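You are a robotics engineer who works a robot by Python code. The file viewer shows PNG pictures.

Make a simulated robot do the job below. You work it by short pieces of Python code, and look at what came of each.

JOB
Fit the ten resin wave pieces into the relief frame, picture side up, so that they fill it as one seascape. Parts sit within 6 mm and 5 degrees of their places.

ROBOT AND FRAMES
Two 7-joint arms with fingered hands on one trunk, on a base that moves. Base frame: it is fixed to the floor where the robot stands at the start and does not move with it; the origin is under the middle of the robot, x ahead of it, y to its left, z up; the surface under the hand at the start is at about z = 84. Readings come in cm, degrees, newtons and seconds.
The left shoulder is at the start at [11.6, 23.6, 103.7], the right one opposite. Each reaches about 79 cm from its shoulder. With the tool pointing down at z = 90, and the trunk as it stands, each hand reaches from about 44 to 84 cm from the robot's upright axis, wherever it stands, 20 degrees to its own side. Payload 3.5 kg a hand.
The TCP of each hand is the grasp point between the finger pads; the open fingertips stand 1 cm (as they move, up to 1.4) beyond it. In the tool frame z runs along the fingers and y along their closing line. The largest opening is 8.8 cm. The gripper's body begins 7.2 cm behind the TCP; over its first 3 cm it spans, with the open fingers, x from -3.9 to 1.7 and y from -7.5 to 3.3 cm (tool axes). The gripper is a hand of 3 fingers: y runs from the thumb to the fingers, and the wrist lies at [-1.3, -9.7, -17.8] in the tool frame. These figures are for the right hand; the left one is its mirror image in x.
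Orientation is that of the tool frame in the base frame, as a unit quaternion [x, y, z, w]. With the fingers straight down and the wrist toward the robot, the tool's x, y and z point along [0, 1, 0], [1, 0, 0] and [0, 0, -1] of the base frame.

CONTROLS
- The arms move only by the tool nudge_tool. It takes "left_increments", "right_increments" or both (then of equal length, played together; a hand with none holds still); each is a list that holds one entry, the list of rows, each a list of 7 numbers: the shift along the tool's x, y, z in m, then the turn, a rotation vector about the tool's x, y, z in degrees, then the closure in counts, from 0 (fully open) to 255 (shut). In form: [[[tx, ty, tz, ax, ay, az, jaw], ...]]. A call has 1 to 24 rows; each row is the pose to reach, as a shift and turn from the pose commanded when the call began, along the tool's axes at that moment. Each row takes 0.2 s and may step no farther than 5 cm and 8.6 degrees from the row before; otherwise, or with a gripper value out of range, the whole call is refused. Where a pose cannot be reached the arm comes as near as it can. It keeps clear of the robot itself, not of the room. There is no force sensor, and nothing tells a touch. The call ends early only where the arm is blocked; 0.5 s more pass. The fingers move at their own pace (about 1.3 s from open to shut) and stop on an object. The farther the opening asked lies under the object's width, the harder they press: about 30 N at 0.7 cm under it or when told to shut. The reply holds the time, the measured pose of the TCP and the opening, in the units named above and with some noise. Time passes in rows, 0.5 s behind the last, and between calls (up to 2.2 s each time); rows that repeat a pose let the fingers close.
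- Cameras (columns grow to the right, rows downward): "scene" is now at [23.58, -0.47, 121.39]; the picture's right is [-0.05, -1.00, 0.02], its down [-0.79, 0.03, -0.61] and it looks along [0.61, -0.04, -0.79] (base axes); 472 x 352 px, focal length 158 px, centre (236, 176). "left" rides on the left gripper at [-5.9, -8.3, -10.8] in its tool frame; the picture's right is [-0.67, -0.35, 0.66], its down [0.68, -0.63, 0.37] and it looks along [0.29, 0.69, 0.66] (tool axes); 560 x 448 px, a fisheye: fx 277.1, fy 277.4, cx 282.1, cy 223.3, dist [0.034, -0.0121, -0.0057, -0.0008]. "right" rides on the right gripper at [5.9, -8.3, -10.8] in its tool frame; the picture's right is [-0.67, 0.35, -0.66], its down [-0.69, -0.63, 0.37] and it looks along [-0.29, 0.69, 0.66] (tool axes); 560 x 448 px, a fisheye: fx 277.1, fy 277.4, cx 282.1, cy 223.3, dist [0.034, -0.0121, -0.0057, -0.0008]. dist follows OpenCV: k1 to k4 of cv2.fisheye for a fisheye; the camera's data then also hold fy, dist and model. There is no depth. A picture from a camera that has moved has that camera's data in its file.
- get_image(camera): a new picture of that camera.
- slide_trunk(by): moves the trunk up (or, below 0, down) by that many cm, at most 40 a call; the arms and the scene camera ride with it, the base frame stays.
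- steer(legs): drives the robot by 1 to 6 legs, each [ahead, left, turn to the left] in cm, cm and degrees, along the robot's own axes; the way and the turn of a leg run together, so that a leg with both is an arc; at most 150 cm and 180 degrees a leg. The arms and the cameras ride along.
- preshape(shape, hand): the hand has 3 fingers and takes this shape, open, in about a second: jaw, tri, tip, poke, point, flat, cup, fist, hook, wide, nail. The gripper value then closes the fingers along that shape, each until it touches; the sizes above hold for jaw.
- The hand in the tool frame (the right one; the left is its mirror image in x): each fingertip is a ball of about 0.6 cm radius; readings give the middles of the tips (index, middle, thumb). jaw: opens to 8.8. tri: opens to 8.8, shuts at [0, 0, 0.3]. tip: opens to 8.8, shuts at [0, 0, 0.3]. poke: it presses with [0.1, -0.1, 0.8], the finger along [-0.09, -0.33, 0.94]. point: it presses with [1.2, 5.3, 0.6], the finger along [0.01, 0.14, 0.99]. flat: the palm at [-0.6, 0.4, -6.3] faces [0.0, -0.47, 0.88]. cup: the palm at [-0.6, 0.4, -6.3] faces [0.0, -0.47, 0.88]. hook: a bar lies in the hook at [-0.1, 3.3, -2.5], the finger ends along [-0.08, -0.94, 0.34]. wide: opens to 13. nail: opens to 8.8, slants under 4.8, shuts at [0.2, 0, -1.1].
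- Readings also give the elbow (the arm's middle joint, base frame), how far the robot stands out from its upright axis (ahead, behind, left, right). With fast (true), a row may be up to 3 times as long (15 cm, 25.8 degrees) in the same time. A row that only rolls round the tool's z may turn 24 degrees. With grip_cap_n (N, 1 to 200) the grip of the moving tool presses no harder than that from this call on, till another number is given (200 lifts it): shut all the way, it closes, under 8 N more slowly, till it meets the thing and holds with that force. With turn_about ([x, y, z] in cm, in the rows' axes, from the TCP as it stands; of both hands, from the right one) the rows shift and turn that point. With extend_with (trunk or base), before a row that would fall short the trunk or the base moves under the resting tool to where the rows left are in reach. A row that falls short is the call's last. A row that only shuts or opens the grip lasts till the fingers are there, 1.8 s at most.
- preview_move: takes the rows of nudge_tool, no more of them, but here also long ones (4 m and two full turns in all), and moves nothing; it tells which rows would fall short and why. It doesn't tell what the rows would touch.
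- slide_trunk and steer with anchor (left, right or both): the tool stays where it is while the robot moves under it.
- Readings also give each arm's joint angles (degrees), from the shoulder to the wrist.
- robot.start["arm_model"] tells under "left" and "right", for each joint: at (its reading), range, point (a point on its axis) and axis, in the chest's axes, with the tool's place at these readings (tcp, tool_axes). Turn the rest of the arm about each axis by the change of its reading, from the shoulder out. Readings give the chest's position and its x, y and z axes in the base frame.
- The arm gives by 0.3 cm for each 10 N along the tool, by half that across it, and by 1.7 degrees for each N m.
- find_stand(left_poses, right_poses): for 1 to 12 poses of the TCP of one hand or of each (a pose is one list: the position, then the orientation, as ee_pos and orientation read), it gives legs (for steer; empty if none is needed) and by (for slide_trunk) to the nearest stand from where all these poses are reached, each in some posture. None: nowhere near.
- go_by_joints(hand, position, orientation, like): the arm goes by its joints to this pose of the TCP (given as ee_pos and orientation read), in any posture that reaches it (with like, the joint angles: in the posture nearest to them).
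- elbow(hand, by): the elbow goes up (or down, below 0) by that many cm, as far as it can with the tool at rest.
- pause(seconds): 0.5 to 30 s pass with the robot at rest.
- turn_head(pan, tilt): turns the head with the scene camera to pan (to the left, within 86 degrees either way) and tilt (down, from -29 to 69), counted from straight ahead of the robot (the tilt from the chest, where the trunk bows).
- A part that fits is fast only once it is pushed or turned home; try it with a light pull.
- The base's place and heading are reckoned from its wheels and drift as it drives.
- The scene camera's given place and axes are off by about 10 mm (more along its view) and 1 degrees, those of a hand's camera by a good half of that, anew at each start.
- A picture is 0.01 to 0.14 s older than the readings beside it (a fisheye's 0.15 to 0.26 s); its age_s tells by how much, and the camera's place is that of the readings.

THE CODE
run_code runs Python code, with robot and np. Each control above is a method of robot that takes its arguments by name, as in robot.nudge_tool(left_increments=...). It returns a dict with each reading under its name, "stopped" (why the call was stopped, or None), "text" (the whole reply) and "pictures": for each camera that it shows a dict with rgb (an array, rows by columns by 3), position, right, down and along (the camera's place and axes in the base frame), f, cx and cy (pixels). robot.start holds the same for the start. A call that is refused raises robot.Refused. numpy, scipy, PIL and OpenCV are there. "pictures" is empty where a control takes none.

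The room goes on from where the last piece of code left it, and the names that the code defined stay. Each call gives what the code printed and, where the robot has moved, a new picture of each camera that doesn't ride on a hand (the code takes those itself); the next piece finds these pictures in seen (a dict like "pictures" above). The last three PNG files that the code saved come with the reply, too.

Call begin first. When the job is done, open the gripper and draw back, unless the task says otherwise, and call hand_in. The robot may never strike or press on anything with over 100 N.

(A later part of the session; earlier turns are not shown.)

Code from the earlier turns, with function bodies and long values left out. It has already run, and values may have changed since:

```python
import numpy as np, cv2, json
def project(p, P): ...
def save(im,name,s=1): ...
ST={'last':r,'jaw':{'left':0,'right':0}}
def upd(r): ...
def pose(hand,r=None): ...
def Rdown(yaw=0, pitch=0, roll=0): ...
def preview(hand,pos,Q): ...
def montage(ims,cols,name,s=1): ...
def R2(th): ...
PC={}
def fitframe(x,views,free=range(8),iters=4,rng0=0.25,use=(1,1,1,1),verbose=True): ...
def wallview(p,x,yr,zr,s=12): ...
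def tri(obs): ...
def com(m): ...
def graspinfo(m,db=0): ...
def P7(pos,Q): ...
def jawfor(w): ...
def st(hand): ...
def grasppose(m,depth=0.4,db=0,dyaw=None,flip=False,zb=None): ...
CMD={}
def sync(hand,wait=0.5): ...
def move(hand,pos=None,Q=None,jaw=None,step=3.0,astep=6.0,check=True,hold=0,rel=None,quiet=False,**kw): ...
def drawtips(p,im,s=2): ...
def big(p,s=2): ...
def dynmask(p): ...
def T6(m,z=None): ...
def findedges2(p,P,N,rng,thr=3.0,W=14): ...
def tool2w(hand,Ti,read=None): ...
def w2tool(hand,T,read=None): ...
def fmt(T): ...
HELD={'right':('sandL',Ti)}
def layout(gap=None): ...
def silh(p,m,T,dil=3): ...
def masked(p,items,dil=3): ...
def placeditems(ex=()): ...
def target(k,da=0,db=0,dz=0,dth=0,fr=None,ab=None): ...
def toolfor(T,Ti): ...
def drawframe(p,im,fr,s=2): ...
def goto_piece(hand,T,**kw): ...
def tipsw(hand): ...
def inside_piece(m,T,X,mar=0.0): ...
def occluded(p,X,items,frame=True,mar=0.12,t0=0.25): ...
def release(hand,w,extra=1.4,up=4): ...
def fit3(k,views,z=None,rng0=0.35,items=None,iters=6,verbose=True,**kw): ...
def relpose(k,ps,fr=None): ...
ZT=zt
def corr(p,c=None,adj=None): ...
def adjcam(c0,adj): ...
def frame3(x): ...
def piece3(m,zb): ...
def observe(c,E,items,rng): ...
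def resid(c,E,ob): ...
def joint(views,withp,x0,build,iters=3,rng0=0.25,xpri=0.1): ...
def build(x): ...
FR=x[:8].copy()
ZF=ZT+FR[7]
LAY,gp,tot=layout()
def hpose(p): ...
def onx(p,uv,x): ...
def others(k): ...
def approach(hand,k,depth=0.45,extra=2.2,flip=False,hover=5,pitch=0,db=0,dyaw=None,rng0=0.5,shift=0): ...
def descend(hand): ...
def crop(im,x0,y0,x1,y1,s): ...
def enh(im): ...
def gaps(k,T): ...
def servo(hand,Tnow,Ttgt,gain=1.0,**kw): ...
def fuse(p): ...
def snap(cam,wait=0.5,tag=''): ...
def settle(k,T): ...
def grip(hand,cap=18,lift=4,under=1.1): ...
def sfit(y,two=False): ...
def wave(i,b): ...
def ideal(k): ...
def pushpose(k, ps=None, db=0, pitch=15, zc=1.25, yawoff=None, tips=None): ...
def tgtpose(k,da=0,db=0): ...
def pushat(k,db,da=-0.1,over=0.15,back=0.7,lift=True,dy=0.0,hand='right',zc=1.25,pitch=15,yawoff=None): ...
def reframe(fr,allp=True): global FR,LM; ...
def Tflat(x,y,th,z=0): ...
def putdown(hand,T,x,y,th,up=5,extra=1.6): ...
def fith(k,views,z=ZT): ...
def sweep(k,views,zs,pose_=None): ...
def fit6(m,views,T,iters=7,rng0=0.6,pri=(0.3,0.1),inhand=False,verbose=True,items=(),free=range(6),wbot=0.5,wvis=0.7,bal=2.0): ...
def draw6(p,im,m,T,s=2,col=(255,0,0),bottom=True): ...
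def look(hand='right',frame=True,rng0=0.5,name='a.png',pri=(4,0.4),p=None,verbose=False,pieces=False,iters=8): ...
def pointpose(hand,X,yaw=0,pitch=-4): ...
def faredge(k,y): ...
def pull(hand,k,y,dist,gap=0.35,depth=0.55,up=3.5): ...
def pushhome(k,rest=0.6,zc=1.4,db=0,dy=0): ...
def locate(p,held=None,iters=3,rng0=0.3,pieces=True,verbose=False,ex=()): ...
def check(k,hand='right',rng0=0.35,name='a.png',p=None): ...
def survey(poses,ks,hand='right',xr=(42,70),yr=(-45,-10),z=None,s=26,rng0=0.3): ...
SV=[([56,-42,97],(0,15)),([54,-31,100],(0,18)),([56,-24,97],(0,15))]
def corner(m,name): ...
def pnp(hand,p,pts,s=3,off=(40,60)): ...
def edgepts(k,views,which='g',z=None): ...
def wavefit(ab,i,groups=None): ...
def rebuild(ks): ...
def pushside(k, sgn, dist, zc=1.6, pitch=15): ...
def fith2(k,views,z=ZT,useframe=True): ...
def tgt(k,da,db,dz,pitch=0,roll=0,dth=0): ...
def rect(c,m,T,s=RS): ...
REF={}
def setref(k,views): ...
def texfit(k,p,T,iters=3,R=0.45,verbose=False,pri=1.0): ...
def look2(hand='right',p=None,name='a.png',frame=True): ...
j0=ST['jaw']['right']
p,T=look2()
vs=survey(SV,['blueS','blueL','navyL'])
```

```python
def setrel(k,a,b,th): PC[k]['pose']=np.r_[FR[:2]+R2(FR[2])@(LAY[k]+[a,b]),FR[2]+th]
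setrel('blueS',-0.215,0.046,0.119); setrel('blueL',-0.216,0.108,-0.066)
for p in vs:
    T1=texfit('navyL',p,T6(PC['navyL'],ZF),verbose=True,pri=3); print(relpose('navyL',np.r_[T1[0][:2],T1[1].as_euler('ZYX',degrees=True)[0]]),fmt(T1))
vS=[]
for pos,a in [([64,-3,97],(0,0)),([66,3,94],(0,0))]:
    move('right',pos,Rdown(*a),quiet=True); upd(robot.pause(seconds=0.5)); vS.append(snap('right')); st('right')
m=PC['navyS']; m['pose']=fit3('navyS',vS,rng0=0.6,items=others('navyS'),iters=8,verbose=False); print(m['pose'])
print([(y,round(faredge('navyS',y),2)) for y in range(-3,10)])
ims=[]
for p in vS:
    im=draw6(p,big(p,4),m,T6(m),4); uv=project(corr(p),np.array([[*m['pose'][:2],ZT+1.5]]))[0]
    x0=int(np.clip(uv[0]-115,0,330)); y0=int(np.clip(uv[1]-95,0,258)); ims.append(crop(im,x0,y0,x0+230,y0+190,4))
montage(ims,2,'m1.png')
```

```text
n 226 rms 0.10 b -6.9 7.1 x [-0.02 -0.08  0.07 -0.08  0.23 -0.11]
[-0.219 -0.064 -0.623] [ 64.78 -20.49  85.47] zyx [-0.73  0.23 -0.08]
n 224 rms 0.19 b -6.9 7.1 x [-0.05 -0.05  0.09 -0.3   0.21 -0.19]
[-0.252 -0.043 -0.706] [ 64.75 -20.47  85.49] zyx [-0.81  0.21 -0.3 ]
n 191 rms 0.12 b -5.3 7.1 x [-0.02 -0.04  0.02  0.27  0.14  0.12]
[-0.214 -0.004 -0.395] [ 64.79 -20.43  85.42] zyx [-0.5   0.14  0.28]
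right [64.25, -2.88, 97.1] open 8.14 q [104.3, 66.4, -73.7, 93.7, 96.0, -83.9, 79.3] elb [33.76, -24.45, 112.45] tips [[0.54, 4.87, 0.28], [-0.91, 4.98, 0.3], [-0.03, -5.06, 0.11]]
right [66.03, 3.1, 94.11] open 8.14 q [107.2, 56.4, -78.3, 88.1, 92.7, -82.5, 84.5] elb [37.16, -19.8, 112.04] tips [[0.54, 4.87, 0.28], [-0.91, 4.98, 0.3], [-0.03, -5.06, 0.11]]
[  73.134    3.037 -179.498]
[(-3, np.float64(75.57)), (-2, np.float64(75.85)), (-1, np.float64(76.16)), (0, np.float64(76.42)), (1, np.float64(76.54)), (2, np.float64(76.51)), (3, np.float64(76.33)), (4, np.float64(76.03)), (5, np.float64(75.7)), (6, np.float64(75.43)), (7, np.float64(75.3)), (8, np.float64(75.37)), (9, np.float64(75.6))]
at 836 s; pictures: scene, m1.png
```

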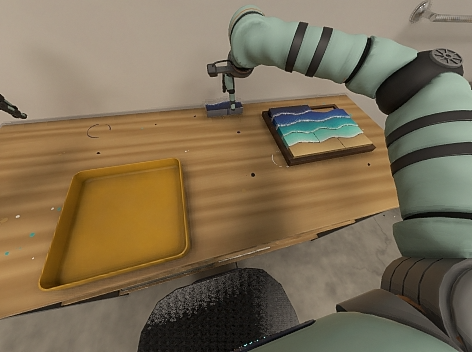

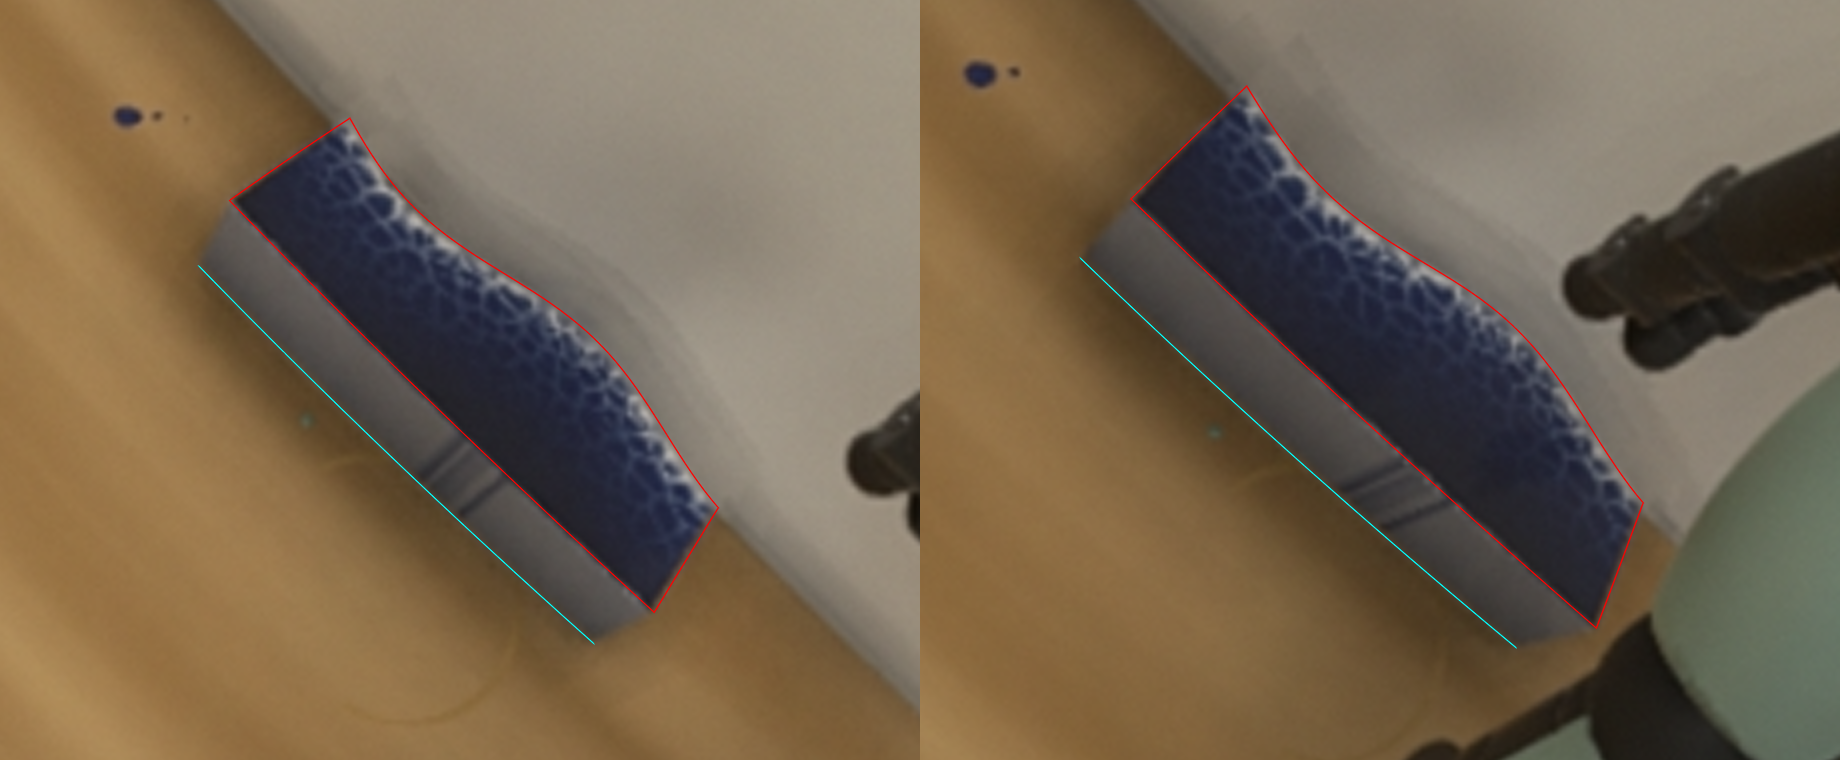

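```python
setrel('navyL',-0.22,-0.03,-0.5)
r=upd(robot.preshape(shape='point',hand='right')); st('right'); CMD.clear(); sync('right'); print(ST['jaw'])
pos,Q=pointpose('right',[75.65,6.8,86.45]); print(pos,preview('right',pos,Q)['text'])
```

```text
right [66.02, 3.1, 94.1] open 0.0 q [107.2, 56.4, -78.3, 88.1, 92.7, -82.5, 84.5] elb [37.16, -19.8, 112.04] tips [[1.1, 5.42, -0.14], [-0.78, -0.64, -4.57], [1.57, 2.79, -2.33]]
{'left': 0, 'right': 0}
[70.317  5.67  86.017] every row is in reach
right fingertips at the last pose, as now bent (base frame): [[75.7, 6.9, 86.3], [69.5, 4.9, 90.6], [72.9, 7.3, 88.4]]
at 840 s; pictures: scene
```

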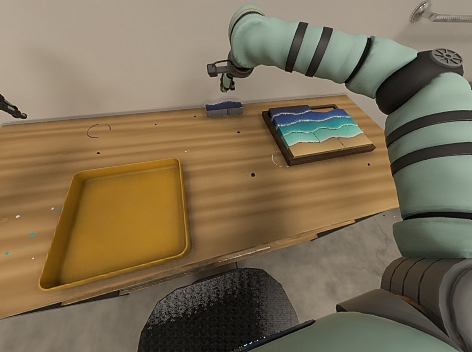

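```python
pull('right','navyS',6.8,1.8)
move('right',rel=[-3,-3,2.5]); upd(robot.pause(seconds=0.5))
p=snap('right'); m=PC['navyS']
best=None
m['pose']=m['pose']+[-0.9,0,12]
save(draw6(p,big(p),m,T6(m)),'a.png')
```

```text
ball at 75.66063485942448 6.8 86.45 wall clearance 1.04
err [0.028 0.01  0.127]
[75.845  6.857 86.415]
move err [ 0.08 -0.04 -0.34] 0.47
[73.64   6.897 86.098]
at 849 s; pictures: scene, a.png
```

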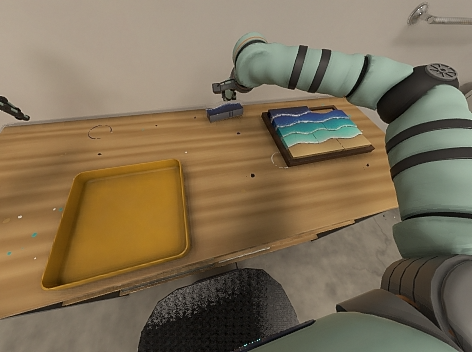

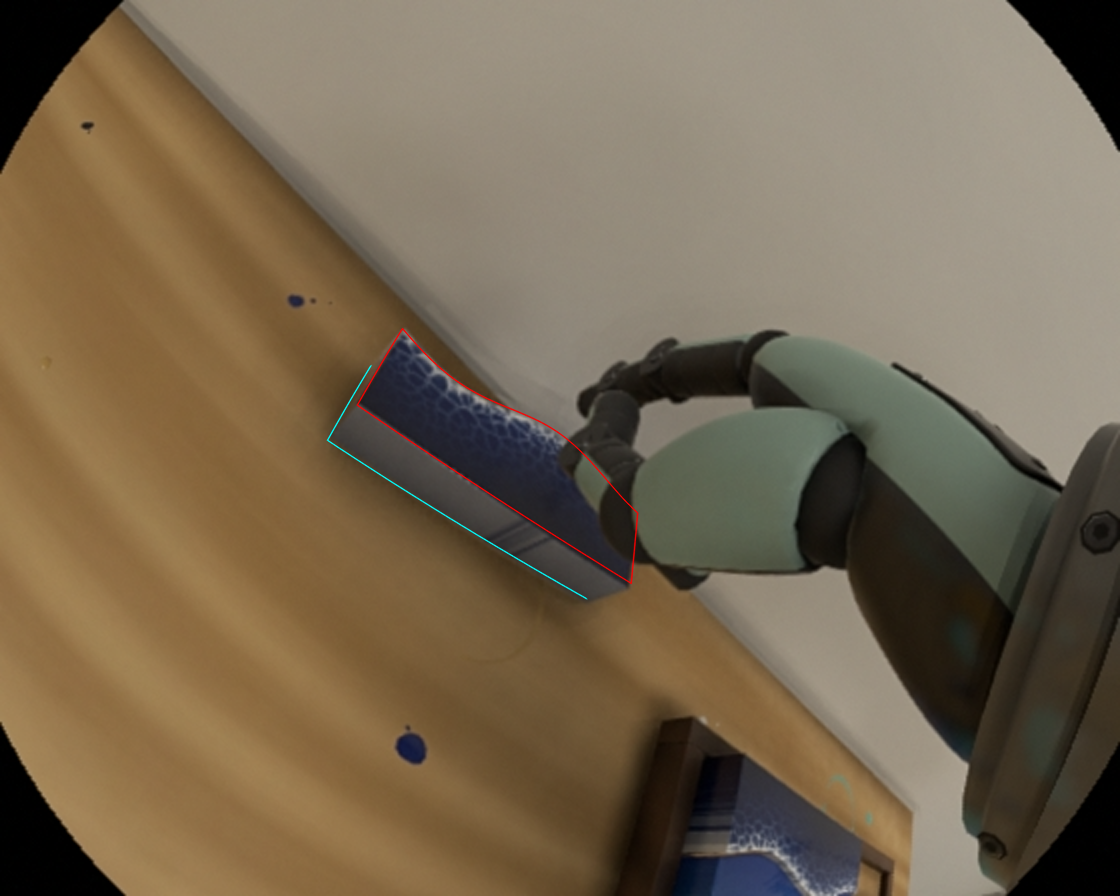

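```python
m['pose']=fit3('navyS',[p],rng0=0.5,items=others('navyS'),iters=8,verbose=False); print(m['pose'])
print([(y,round(float(faredge('navyS',y)),2)) for y in np.arange(-2,8,1.0)])
pull('right','navyS',3.6,2.0)
move('right',rel=[-2,-1,2.5]); upd(robot.pause(seconds=0.5))
p=snap('right'); m['pose']=m['pose']+[-1.9,0,-3]
m['pose']=fit3('navyS',[p],rng0=0.9,items=others('navyS'),iters=10,verbose=False); print(m['pose'])
save(draw6(p,big(p),m,T6(m)),'a.png')
```

```text
[  72.156    2.991 -169.022]
[(np.float64(-2.0), 75.68), (np.float64(-1.0), 75.8), (np.float64(0.0), 75.91), (np.float64(1.0), 75.93), (np.float64(2.0), 75.81), (np.float64(3.0), 75.53), (np.float64(4.0), 75.08), (np.float64(5.0), 74.54), (np.float64(6.0), 74.01), (np.float64(7.0), 73.64)]
ball at 75.62293091707429 3.6 86.45 wall clearance 1.08
err [-0.101 -0.14   0.106]
move err [ 0.1  0.2 -0.3] 0.47
[75.657  3.749 86.21 ]
[73.076  3.468 86.314]
[  70.24     2.492 -167.669]
at 858 s; pictures: scene, a.png
```

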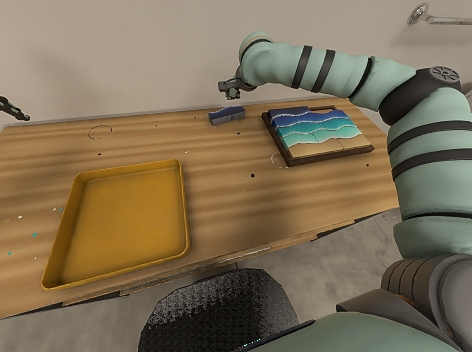

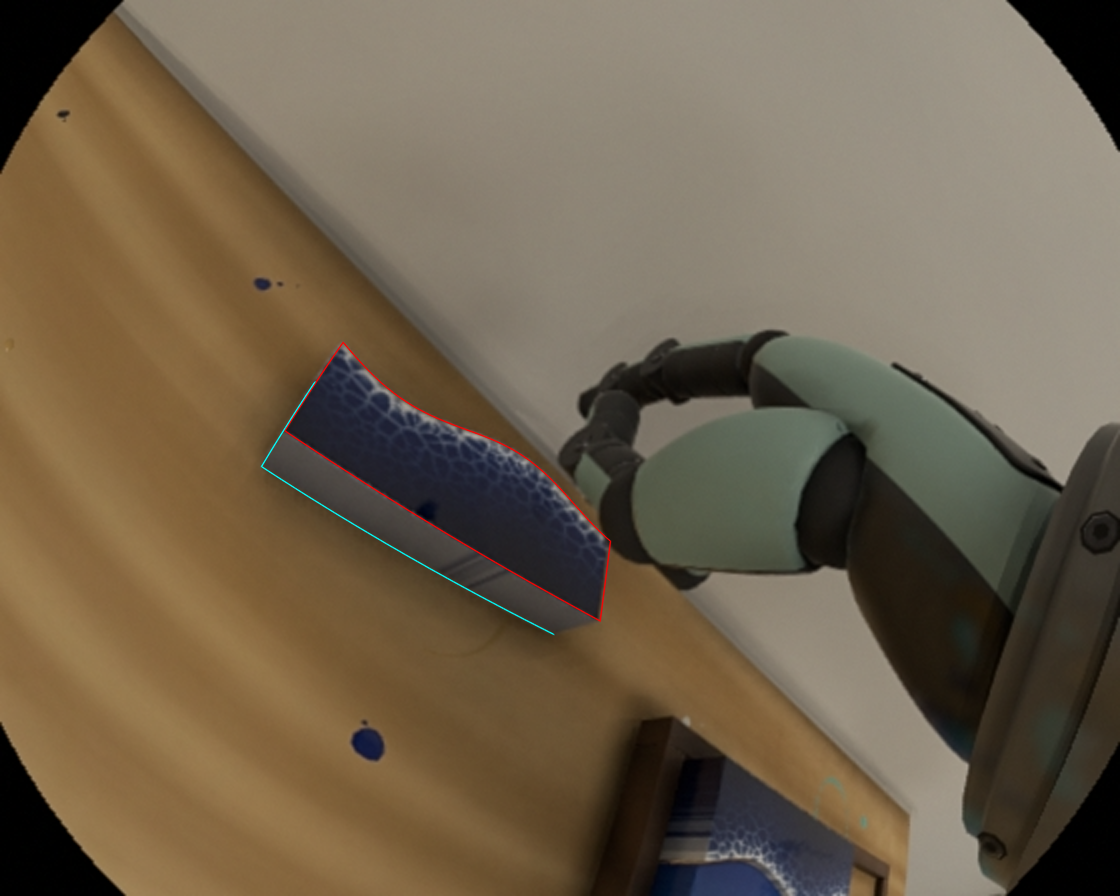

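```python
pull('right','navyS',2.9,2.5)
move('right',rel=[-2,-1,4]); 
r=upd(robot.preshape(shape='jaw',hand='right')); CMD.clear(); sync('right'); st('right')
p=snap('right'); m['pose']=m['pose']+[-2.4,-0.4,0]
m['pose']=fit3('navyS',[p],rng0=0.9,items=others('navyS'),iters=10,verbose=False); print(m['pose'])
save(draw6(p,big(p),m,T6(m)),'a.png')
def prevpath(hand,wps):
    p0,Q0=pose(hand); rows=[]
    for pos,Q in wps:
        rows.append(list(Q0.inv().apply(np.array(pos,float)-p0)/100)+list(np.degrees((Q0.inv()*Q).as_rotvec()))+[ST['jaw'][hand]])
    return robot.preview_move(**{hand+'_increments':[rows]})['text']
for ye in [120,140,160,178]:
    print(ye,prevpath('right',[([58,2,92],Rdown(20))]+[([55,2,91],Rdown(y)) for y in np.linspace(40,ye,8)]+[([55,2,86.5],Rdown(ye))])[:400])
```

```text
ball at 73.8219675471655 2.9 86.45 wall clearance 2.88
move err [ 0.28  0.09 -0.11] 0.59
err [-0.23   0.08   0.035]
[73.804  3.205 86.381]
[70.882  3.086 86.198]
move err [ 0.28  0.13 -0.18] 0.53
move err [ 0.26 -0.13 -0.22] 0.49
right [63.99, 0.83, 93.39] open 8.31 q [103.2, 63.4, -77.0, 98.5, 85.9, -79.4, 88.0] elb [34.82, -23.04, 111.47] tips [[0.49, 5.04, 0.19], [-0.86, 4.96, 0.28], [-0.03, -5.0, 0.09]]
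[  67.884    2.303 -167.038]
120 every row is in reach
right fingertips at the last pose, as now bent (base frame): [[52.2, 6.2, 86.3], [53.4, 6.9, 86.2], [57.6, -2.3, 86.4]]
140 right hand would fall short: row 9 (row 9: joint 5 at its end (1 is at the shoulder); short by 0.1 cm and 6.0 degrees; another posture of the arm reaches the last pose; with extend_with the robot looks for a place from which the rows are in reach)
right fingertips at the last pose, as now bent (base frame): [[51.0, 4.9, 86.3], [51.9, 6.0, 86.2], [58.9, -1.1, 86.4]]
160 right hand would fall short: row 8, 9, 10 (row 8: joint 5 at its end (1 is at the shoulder); short by 0.1 cm and 9.0 degrees; another posture of the arm reaches the last pose; with extend_with the robot looks for a place from which the rows are in reach)
right fingertips at the last pose, as now bent (base frame): [[50.2, 3.3, 86.3], [50.7, 4.7, 86.2], [59.8, 0.4, 86.4]]
178 right hand would fall short: row 7, 8, 9, 10 (row 7: joint 5 at its end (1 is at the shoulder); short by 0.0 cm and 5.0 degrees; another posture of the arm reaches the last pose; with extend_with the robot looks for a place from which the rows are in reach)
right fingertips at the last pose, as now bent (base frame): [[50.1, 1.8, 86.3], [50.1, 3.2, 86.2], [60.1, 1.9, 86.4]]
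at 868 s; pictures: scene, a.png
```

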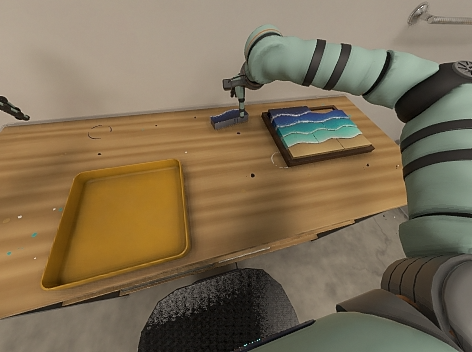

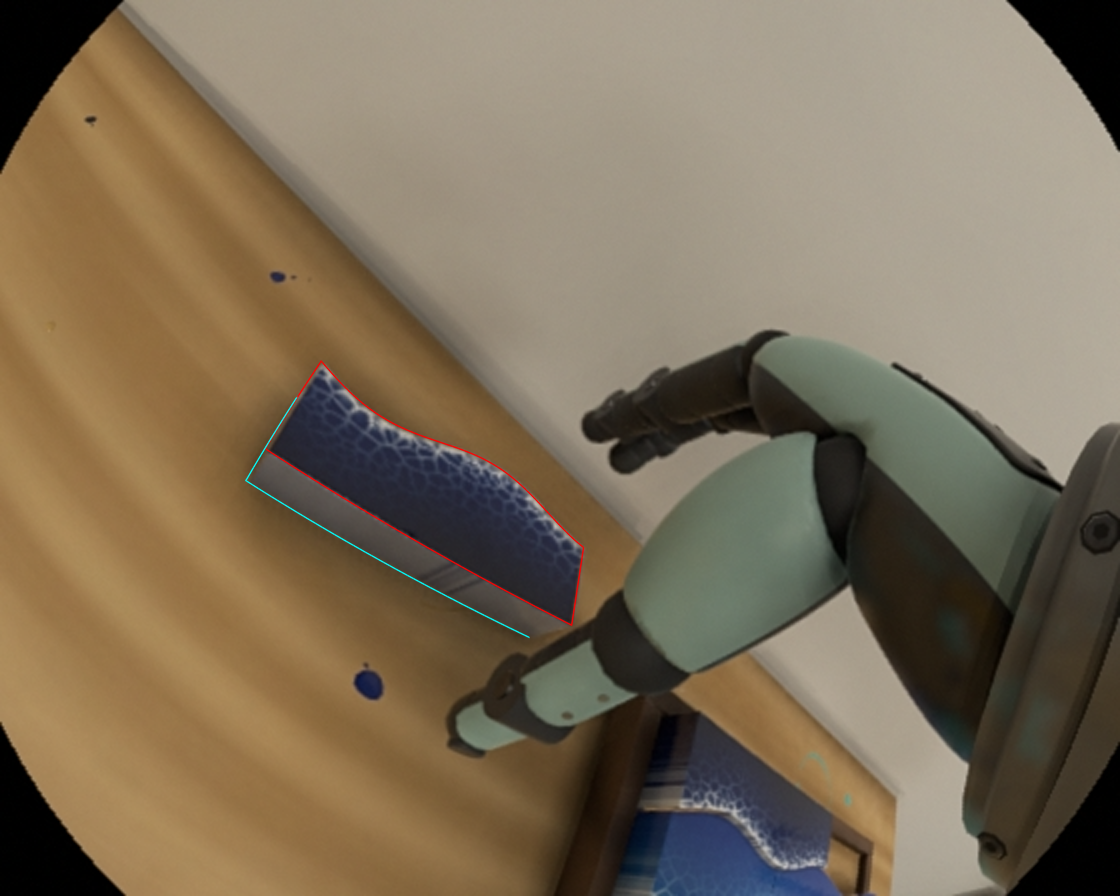

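```python
p=approach('right','navyS',depth=0.9,flip=True,db=0.3,hover=4); print(ST['grasp'][1:4]); p=descend('right'); st('right'); p=grip('right',cap=22,lift=2.5)
```

```text
navyS pose [  67.981    2.24  -166.991] d [ 0.096 -0.063  0.047]
(array([68.304,  1.867, 86.4  ]), np.float64(18.91448561062853), 4.862057556006892)
refit d [ 0.117 -0.134 -0.071] tcp err [ 0.1   -0.178 -0.06 ]
tcp err [ 0.06  -0.078 -0.   ]
right [68.36, 1.81, 86.4] open 7.02 q [94.8, 55.1, -74.8, 80.1, 89.6, -62.4, 50.6] elb [37.28, -20.93, 106.44] tips [[0.52, 4.09, 0.36], [-0.93, 4.18, 0.31], [-0.03, -4.16, 0.2]]
closed [68.17  2.15 84.  ] zyx [-166.74    0.      0.  ] open 4.11
v231 navyS: [68.1   2.05 86.51] zyx [-166.19   -0.61    0.31] open 4.12 slip [-0.02 -0.04  0.08] [ 0.3 -0.6  0.6]
right [68.38, 1.63, 88.93] open 4.12 q [97.0, 55.9, -73.9, 80.3, 92.6, -65.2, 50.4] elb [36.99, -21.07, 107.57] tips [[0.51, 2.64, 0.3], [-1.04, 2.89, 0.34], [-0.02, -2.84, 0.24]]
at 878 s; pictures: scene, a.png, b.png
```

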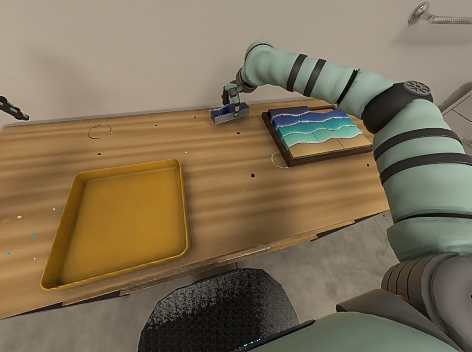

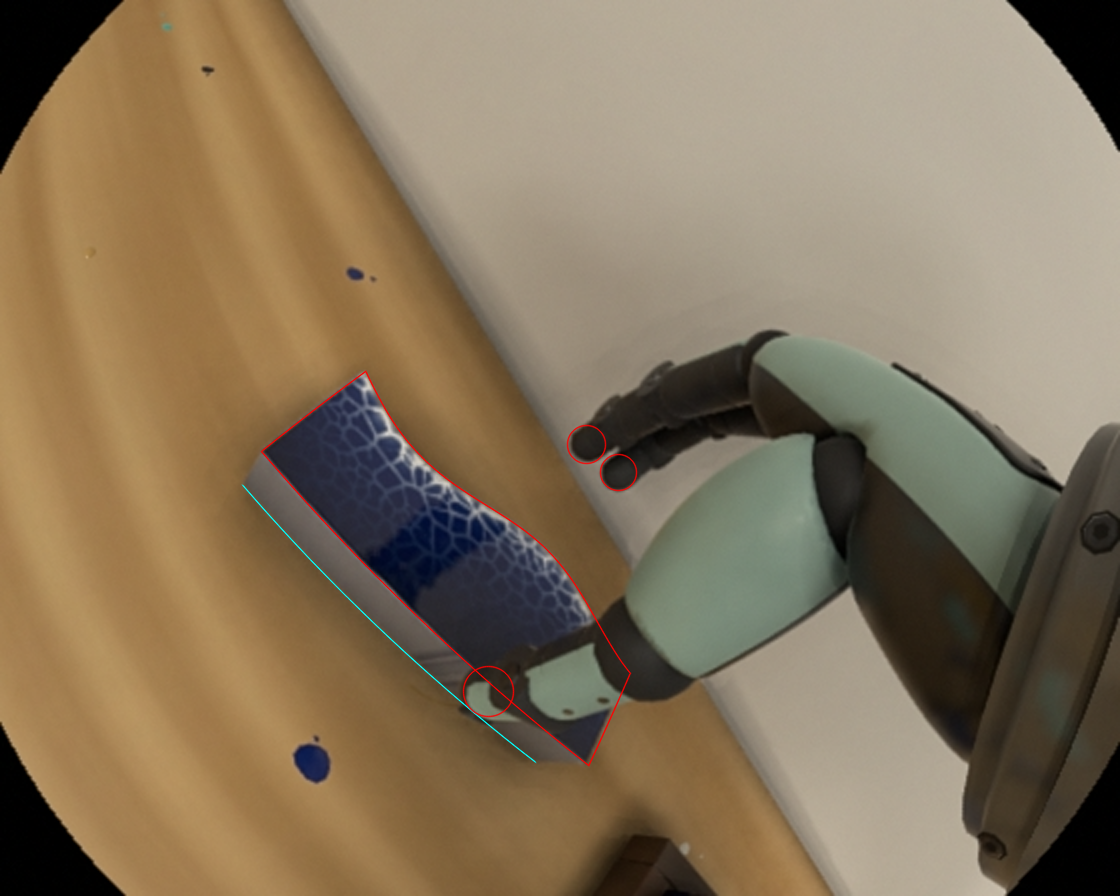

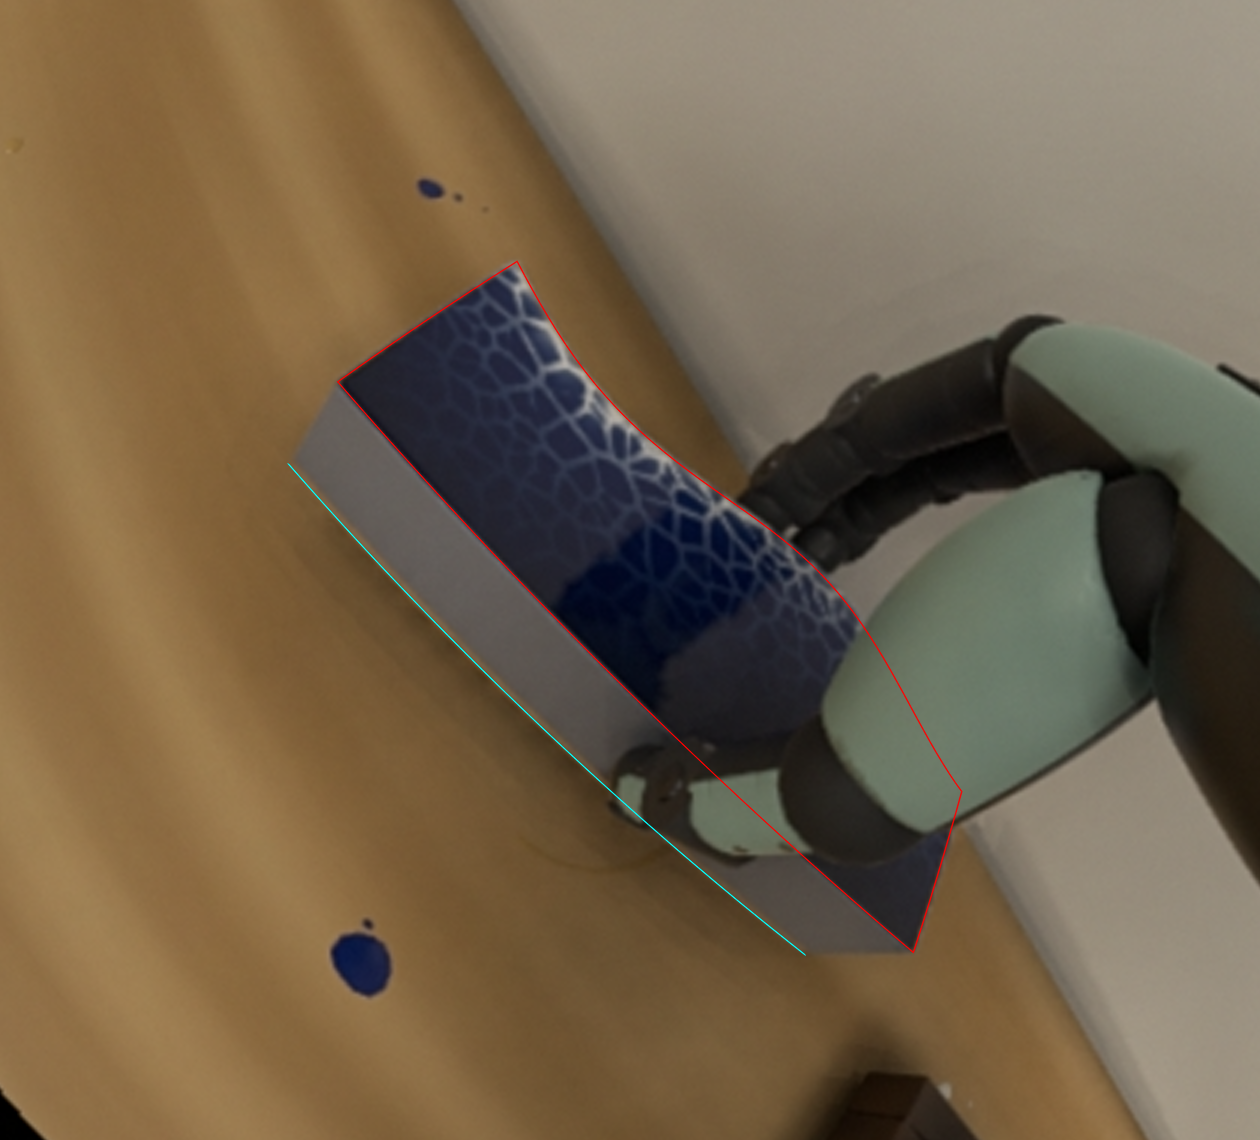

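```python
goto_piece('right',Tflat(56,2,205,3.0),step=2,astep=5)
goto_piece('right',Tflat(55,2,255,3.0),step=2,astep=5); st('right')
for th in [292,285,278]:
    pos,Q=toolfor(Tflat(55,2,th,2.0),HELD['right'][1]); t=preview('right',pos,Q)['text']; print(th,t[:150])
    if 'every row' in t: break
goto_piece('right',Tflat(55,2,th,2.0),step=2,astep=5); st('right')
goto_piece('right',Tflat(55,2,th,0.7),step=0.7); p,T=look('right',frame=False)
```

```text
right [55.54, 2.06, 89.35] open 4.13 q [86.7, 67.2, -61.8, 94.7, 133.4, -73.0, -17.4] elb [33.11, -26.48, 105.7] tips [[0.47, 2.69, 0.43], [-0.86, 2.87, 0.27], [0.1, -2.83, 0.31]]
292 every row is in reach
right fingertips at the last pose, as now bent (base frame): [[53.7, 4.5, 88.1], [54.8, 5.3, 88.2], [56.6, -0.1, 88.2]]
move err [ 0.12  0.1  -0.26] 0.6
right [55.46, 2.38, 88.17] open 4.12 q [88.6, 54.7, -60.2, 75.5, 155.0, -104.7, -43.8] elb [36.64, -21.71, 104.14] tips [[0.47, 2.69, 0.43], [-0.86, 2.87, 0.27], [0.07, -2.84, 0.28]]
v232 navyS: [55.17  2.03 84.58] zyx [-68.69   0.04   2.21] open 4.12 slip [-0.09  0.03  0.11] [ 2.5  0.  -0.7]
at 886 s; pictures: scene, a.png
```

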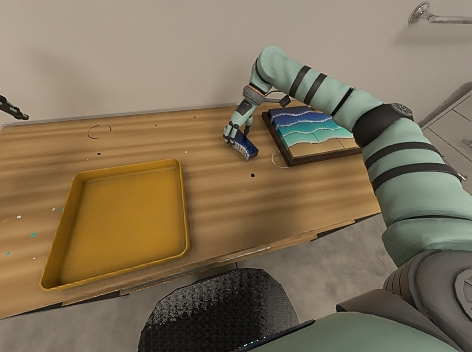

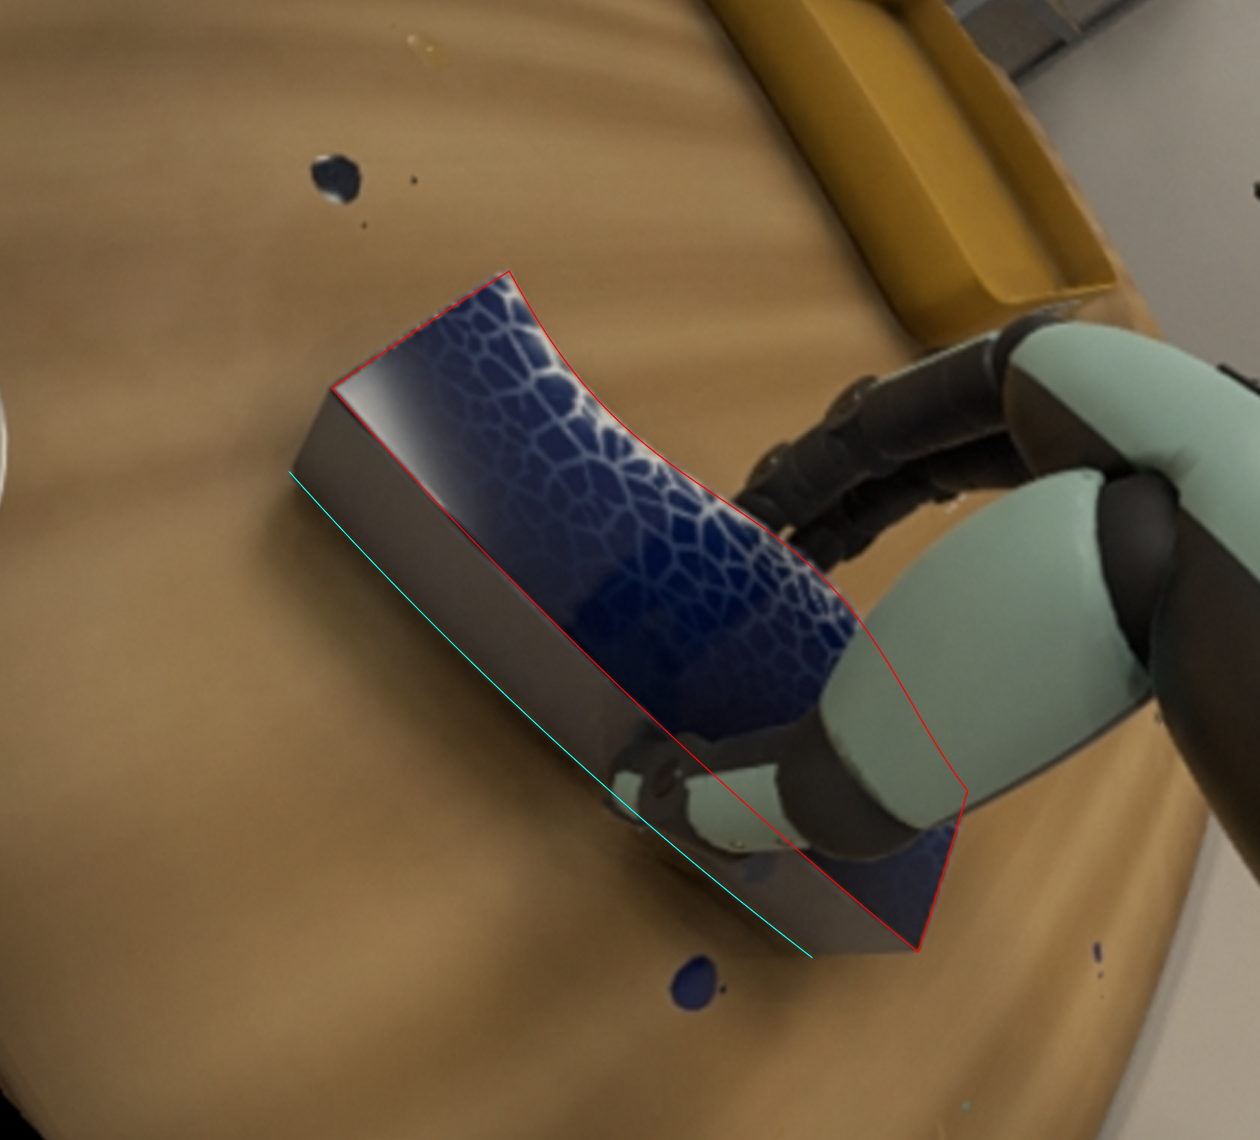

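```python
putdown('right',T,55,2,-68,up=7)
move('right',[55,0,96],Rdown(60),jaw=0); move('right',[55,0,96],Rdown(0)); st('right')
move('right',[55,1,95],Rdown(-62)); st('right')
p=approach('right','navyS',depth=0.9,db=0.2,dyaw=5,hover=4); print(ST['grasp'][1:4]); st('right')
```

```text
right [55.1, 0.05, 95.97] open 8.29 q [111.0, 73.9, -80.3, 117.4, 96.9, -87.4, 99.5] elb [31.13, -26.35, 115.15] tips [[0.59, 4.88, 0.19], [-0.86, 5.13, 0.39], [0.07, -4.96, 0.11]]
right [55.1, 1.11, 95.0] open 8.29 q [132.7, 51.5, -107.3, 101.3, 128.7, -115.4, 170.1] elb [34.89, -14.96, 121.83] tips [[0.59, 4.88, 0.19], [-0.86, 5.13, 0.39], [0.07, -4.96, 0.11]]
navyS pose [ 54.926   1.787 -68.67 ] d [-0.074 -0.213 -0.67 ]
(array([55.159,  2.114, 86.4  ]), np.float64(-63.67047941055863), 4.8404613816188675)
right [55.26, 2.51, 90.48] open 7.18 q [128.3, 46.8, -108.6, 100.1, 124.5, -111.5, 173.2] elb [37.14, -12.85, 119.2] tips [[0.46, 4.14, 0.3], [-0.86, 4.1, 0.23], [-0.01, -4.02, 0.34]]
at 899 s; pictures: scene, a.png
```

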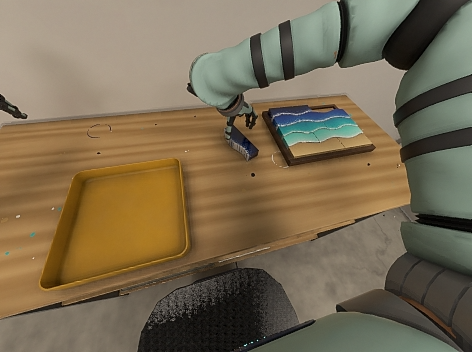

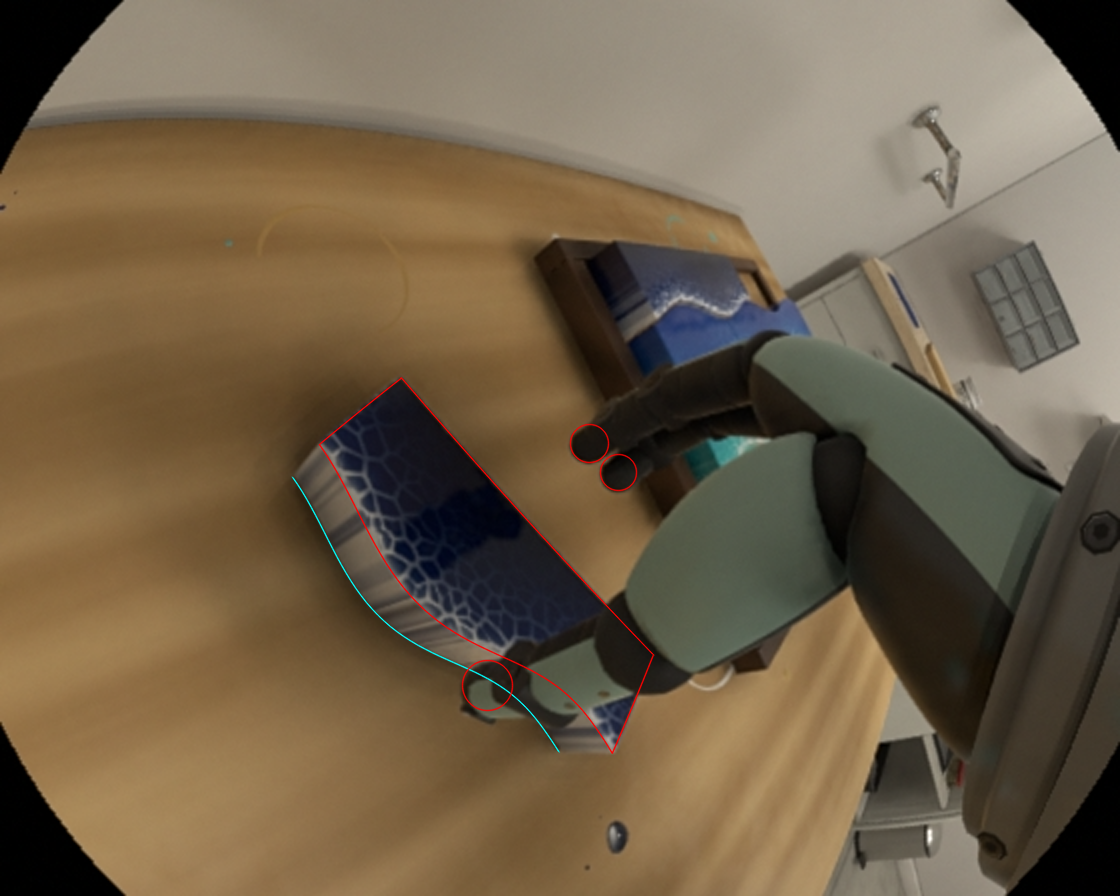

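```python
p=descend('right'); p=grip('right',cap=22,lift=2.5)
goto_piece('right',Tflat(57,0.5,0,2.5),step=2,astep=5); st('right')
goto_piece('right',Tflat(57,0.5,0,0.7),step=0.7); p,T=look('right',frame=False)
```

```text
refit d [ 0.102 -0.049  0.046] tcp err [-0.049 -0.144 -0.1  ]
tcp err [-0.039  0.136  0.04 ]
closed [55.06  1.92 84.  ] zyx [-69.54   0.     0.  ] open 4.05
v236 navyS: [55.08  1.93 86.43] zyx [-69.29   1.12  -0.74] open 4.05 slip [-0.03 -0.01  0.06] [-0.8  1.1  0.2]
right [55.3, 1.96, 88.81] open 4.05 q [128.5, 45.0, -113.8, 99.9, 122.0, -104.6, 171.8] elb [37.04, -12.22, 120.32] tips [[0.47, 2.57, 0.44], [-0.9, 2.42, 0.35], [-0.04, -3.0, 0.33]]
right [57.14, 0.88, 88.85] open 4.04 q [111.2, 69.9, -96.0, 114.6, 80.0, -67.3, 95.5] elb [32.5, -25.33, 114.55] tips [[0.47, 2.57, 0.44], [-0.88, 2.52, 0.29], [-0.14, -3.02, 0.3]]
v237 navyS: [57.18  0.56 84.6 ] zyx [-1.36  0.79  0.3 ] open 3.99 slip [0.05 0.06 0.03] [ 0.2  0.7 -0.9]
at 913 s; pictures: scene, b.png, a.png
```

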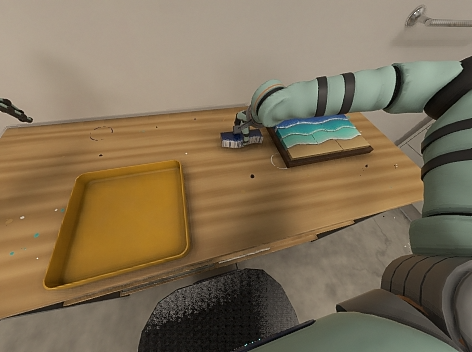

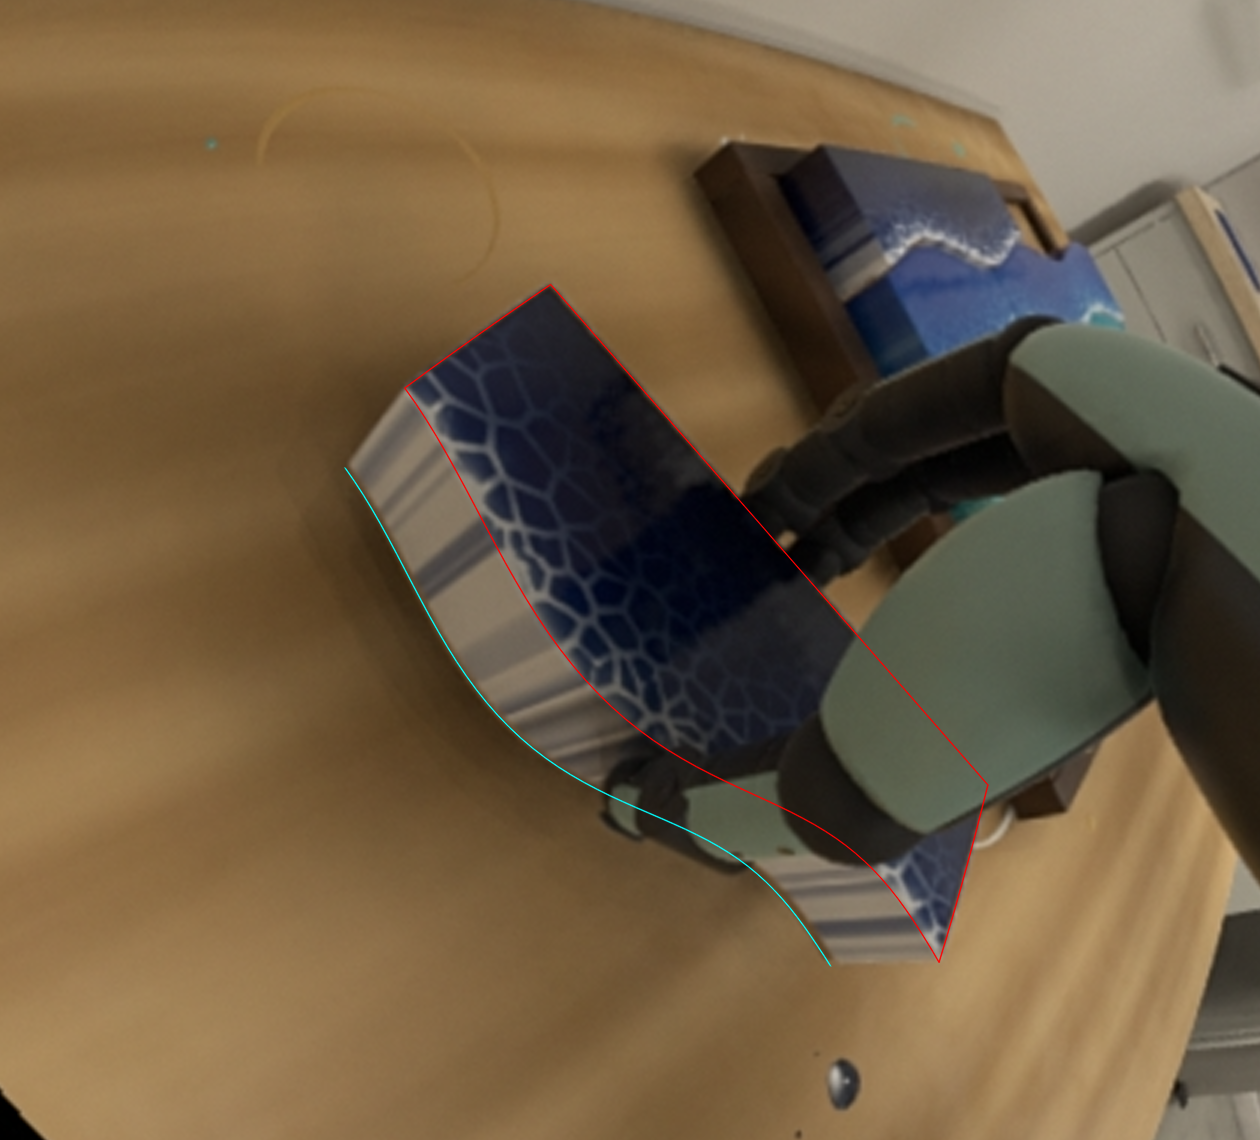

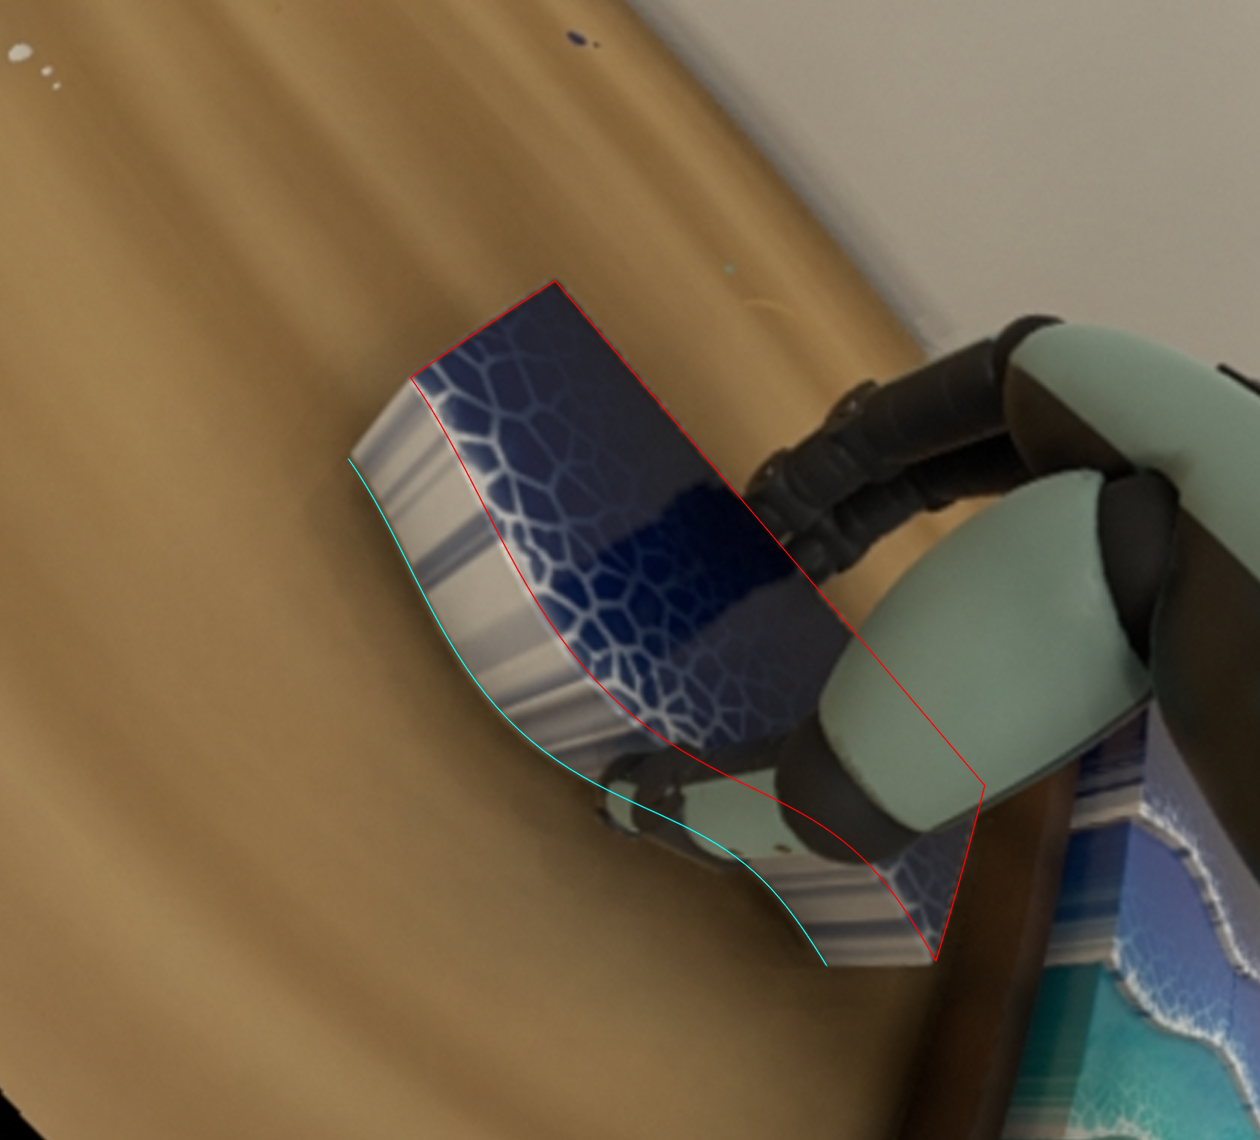

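```python
putdown('right',T,57,0.5,0,up=6)
vN=[]
for pos,a in [([57,-2,95],(0,0)),([52,-7,93],(20,12)),([58,-8,98],(35,12)),([54,3,95],(-30,5)),([56,-10,93],(0,10)),([57,-5,91],(5,0))]:
    try:
        move('right',pos,Rdown(*a),jaw=0,quiet=True); upd(robot.pause(seconds=0.5)); vN.append(snap('right'))
    except RuntimeError as e: print(e)
st('right')
m=PC['navyS']; m['pose']=fit3('navyS',vN,rng0=0.5,items=others('navyS'),verbose=False); print(m['pose'])
x=fith2('navyS',vN)
setref('navyS',[vN[0],vN[4],vN[5]])
im=REF['navyS'][0]; im=np.uint8(np.clip(128+im*250,0,255)*(0.4+0.6*REF['navyS'][1]))[::-1,::-1].copy(); save(im,'m1.png',3)
```

```text
right [57.03, -4.78, 90.99] open 8.23 q [117.0, 79.6, -99.8, 114.7, 87.7, -63.5, 82.5] elb [28.77, -27.96, 115.96] tips [[0.52, 5.01, 0.22], [-0.88, 5.01, 0.47], [0.01, -4.99, -0.02]]
[56.814  0.513  0.282]
rms 0.248 1346
navyS pose,h,L,dW,bz [56.809  0.629  0.269  3.009 13.563  0.001  0.528] sd [0.032 0.019 0.083 0.058 0.046 0.017 0.078]
[[-0.    0.13 -0.03  0.03 -0.04  0.1 ]
 [-0.01  0.08  0.05 -0.02 -0.1  -0.02]
 [-0.02  0.04 -0.04  0.02  0.01 -0.01]
 [ 0.03  0.04  0.04 -0.07 -0.03 -0.15]
 [-0.05  0.2  -0.01  0.   -0.06  0.03]
 [ 0.05  0.06 -0.03  0.03 -0.07  0.09]]
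at 932 s; pictures: scene, m1.png
```

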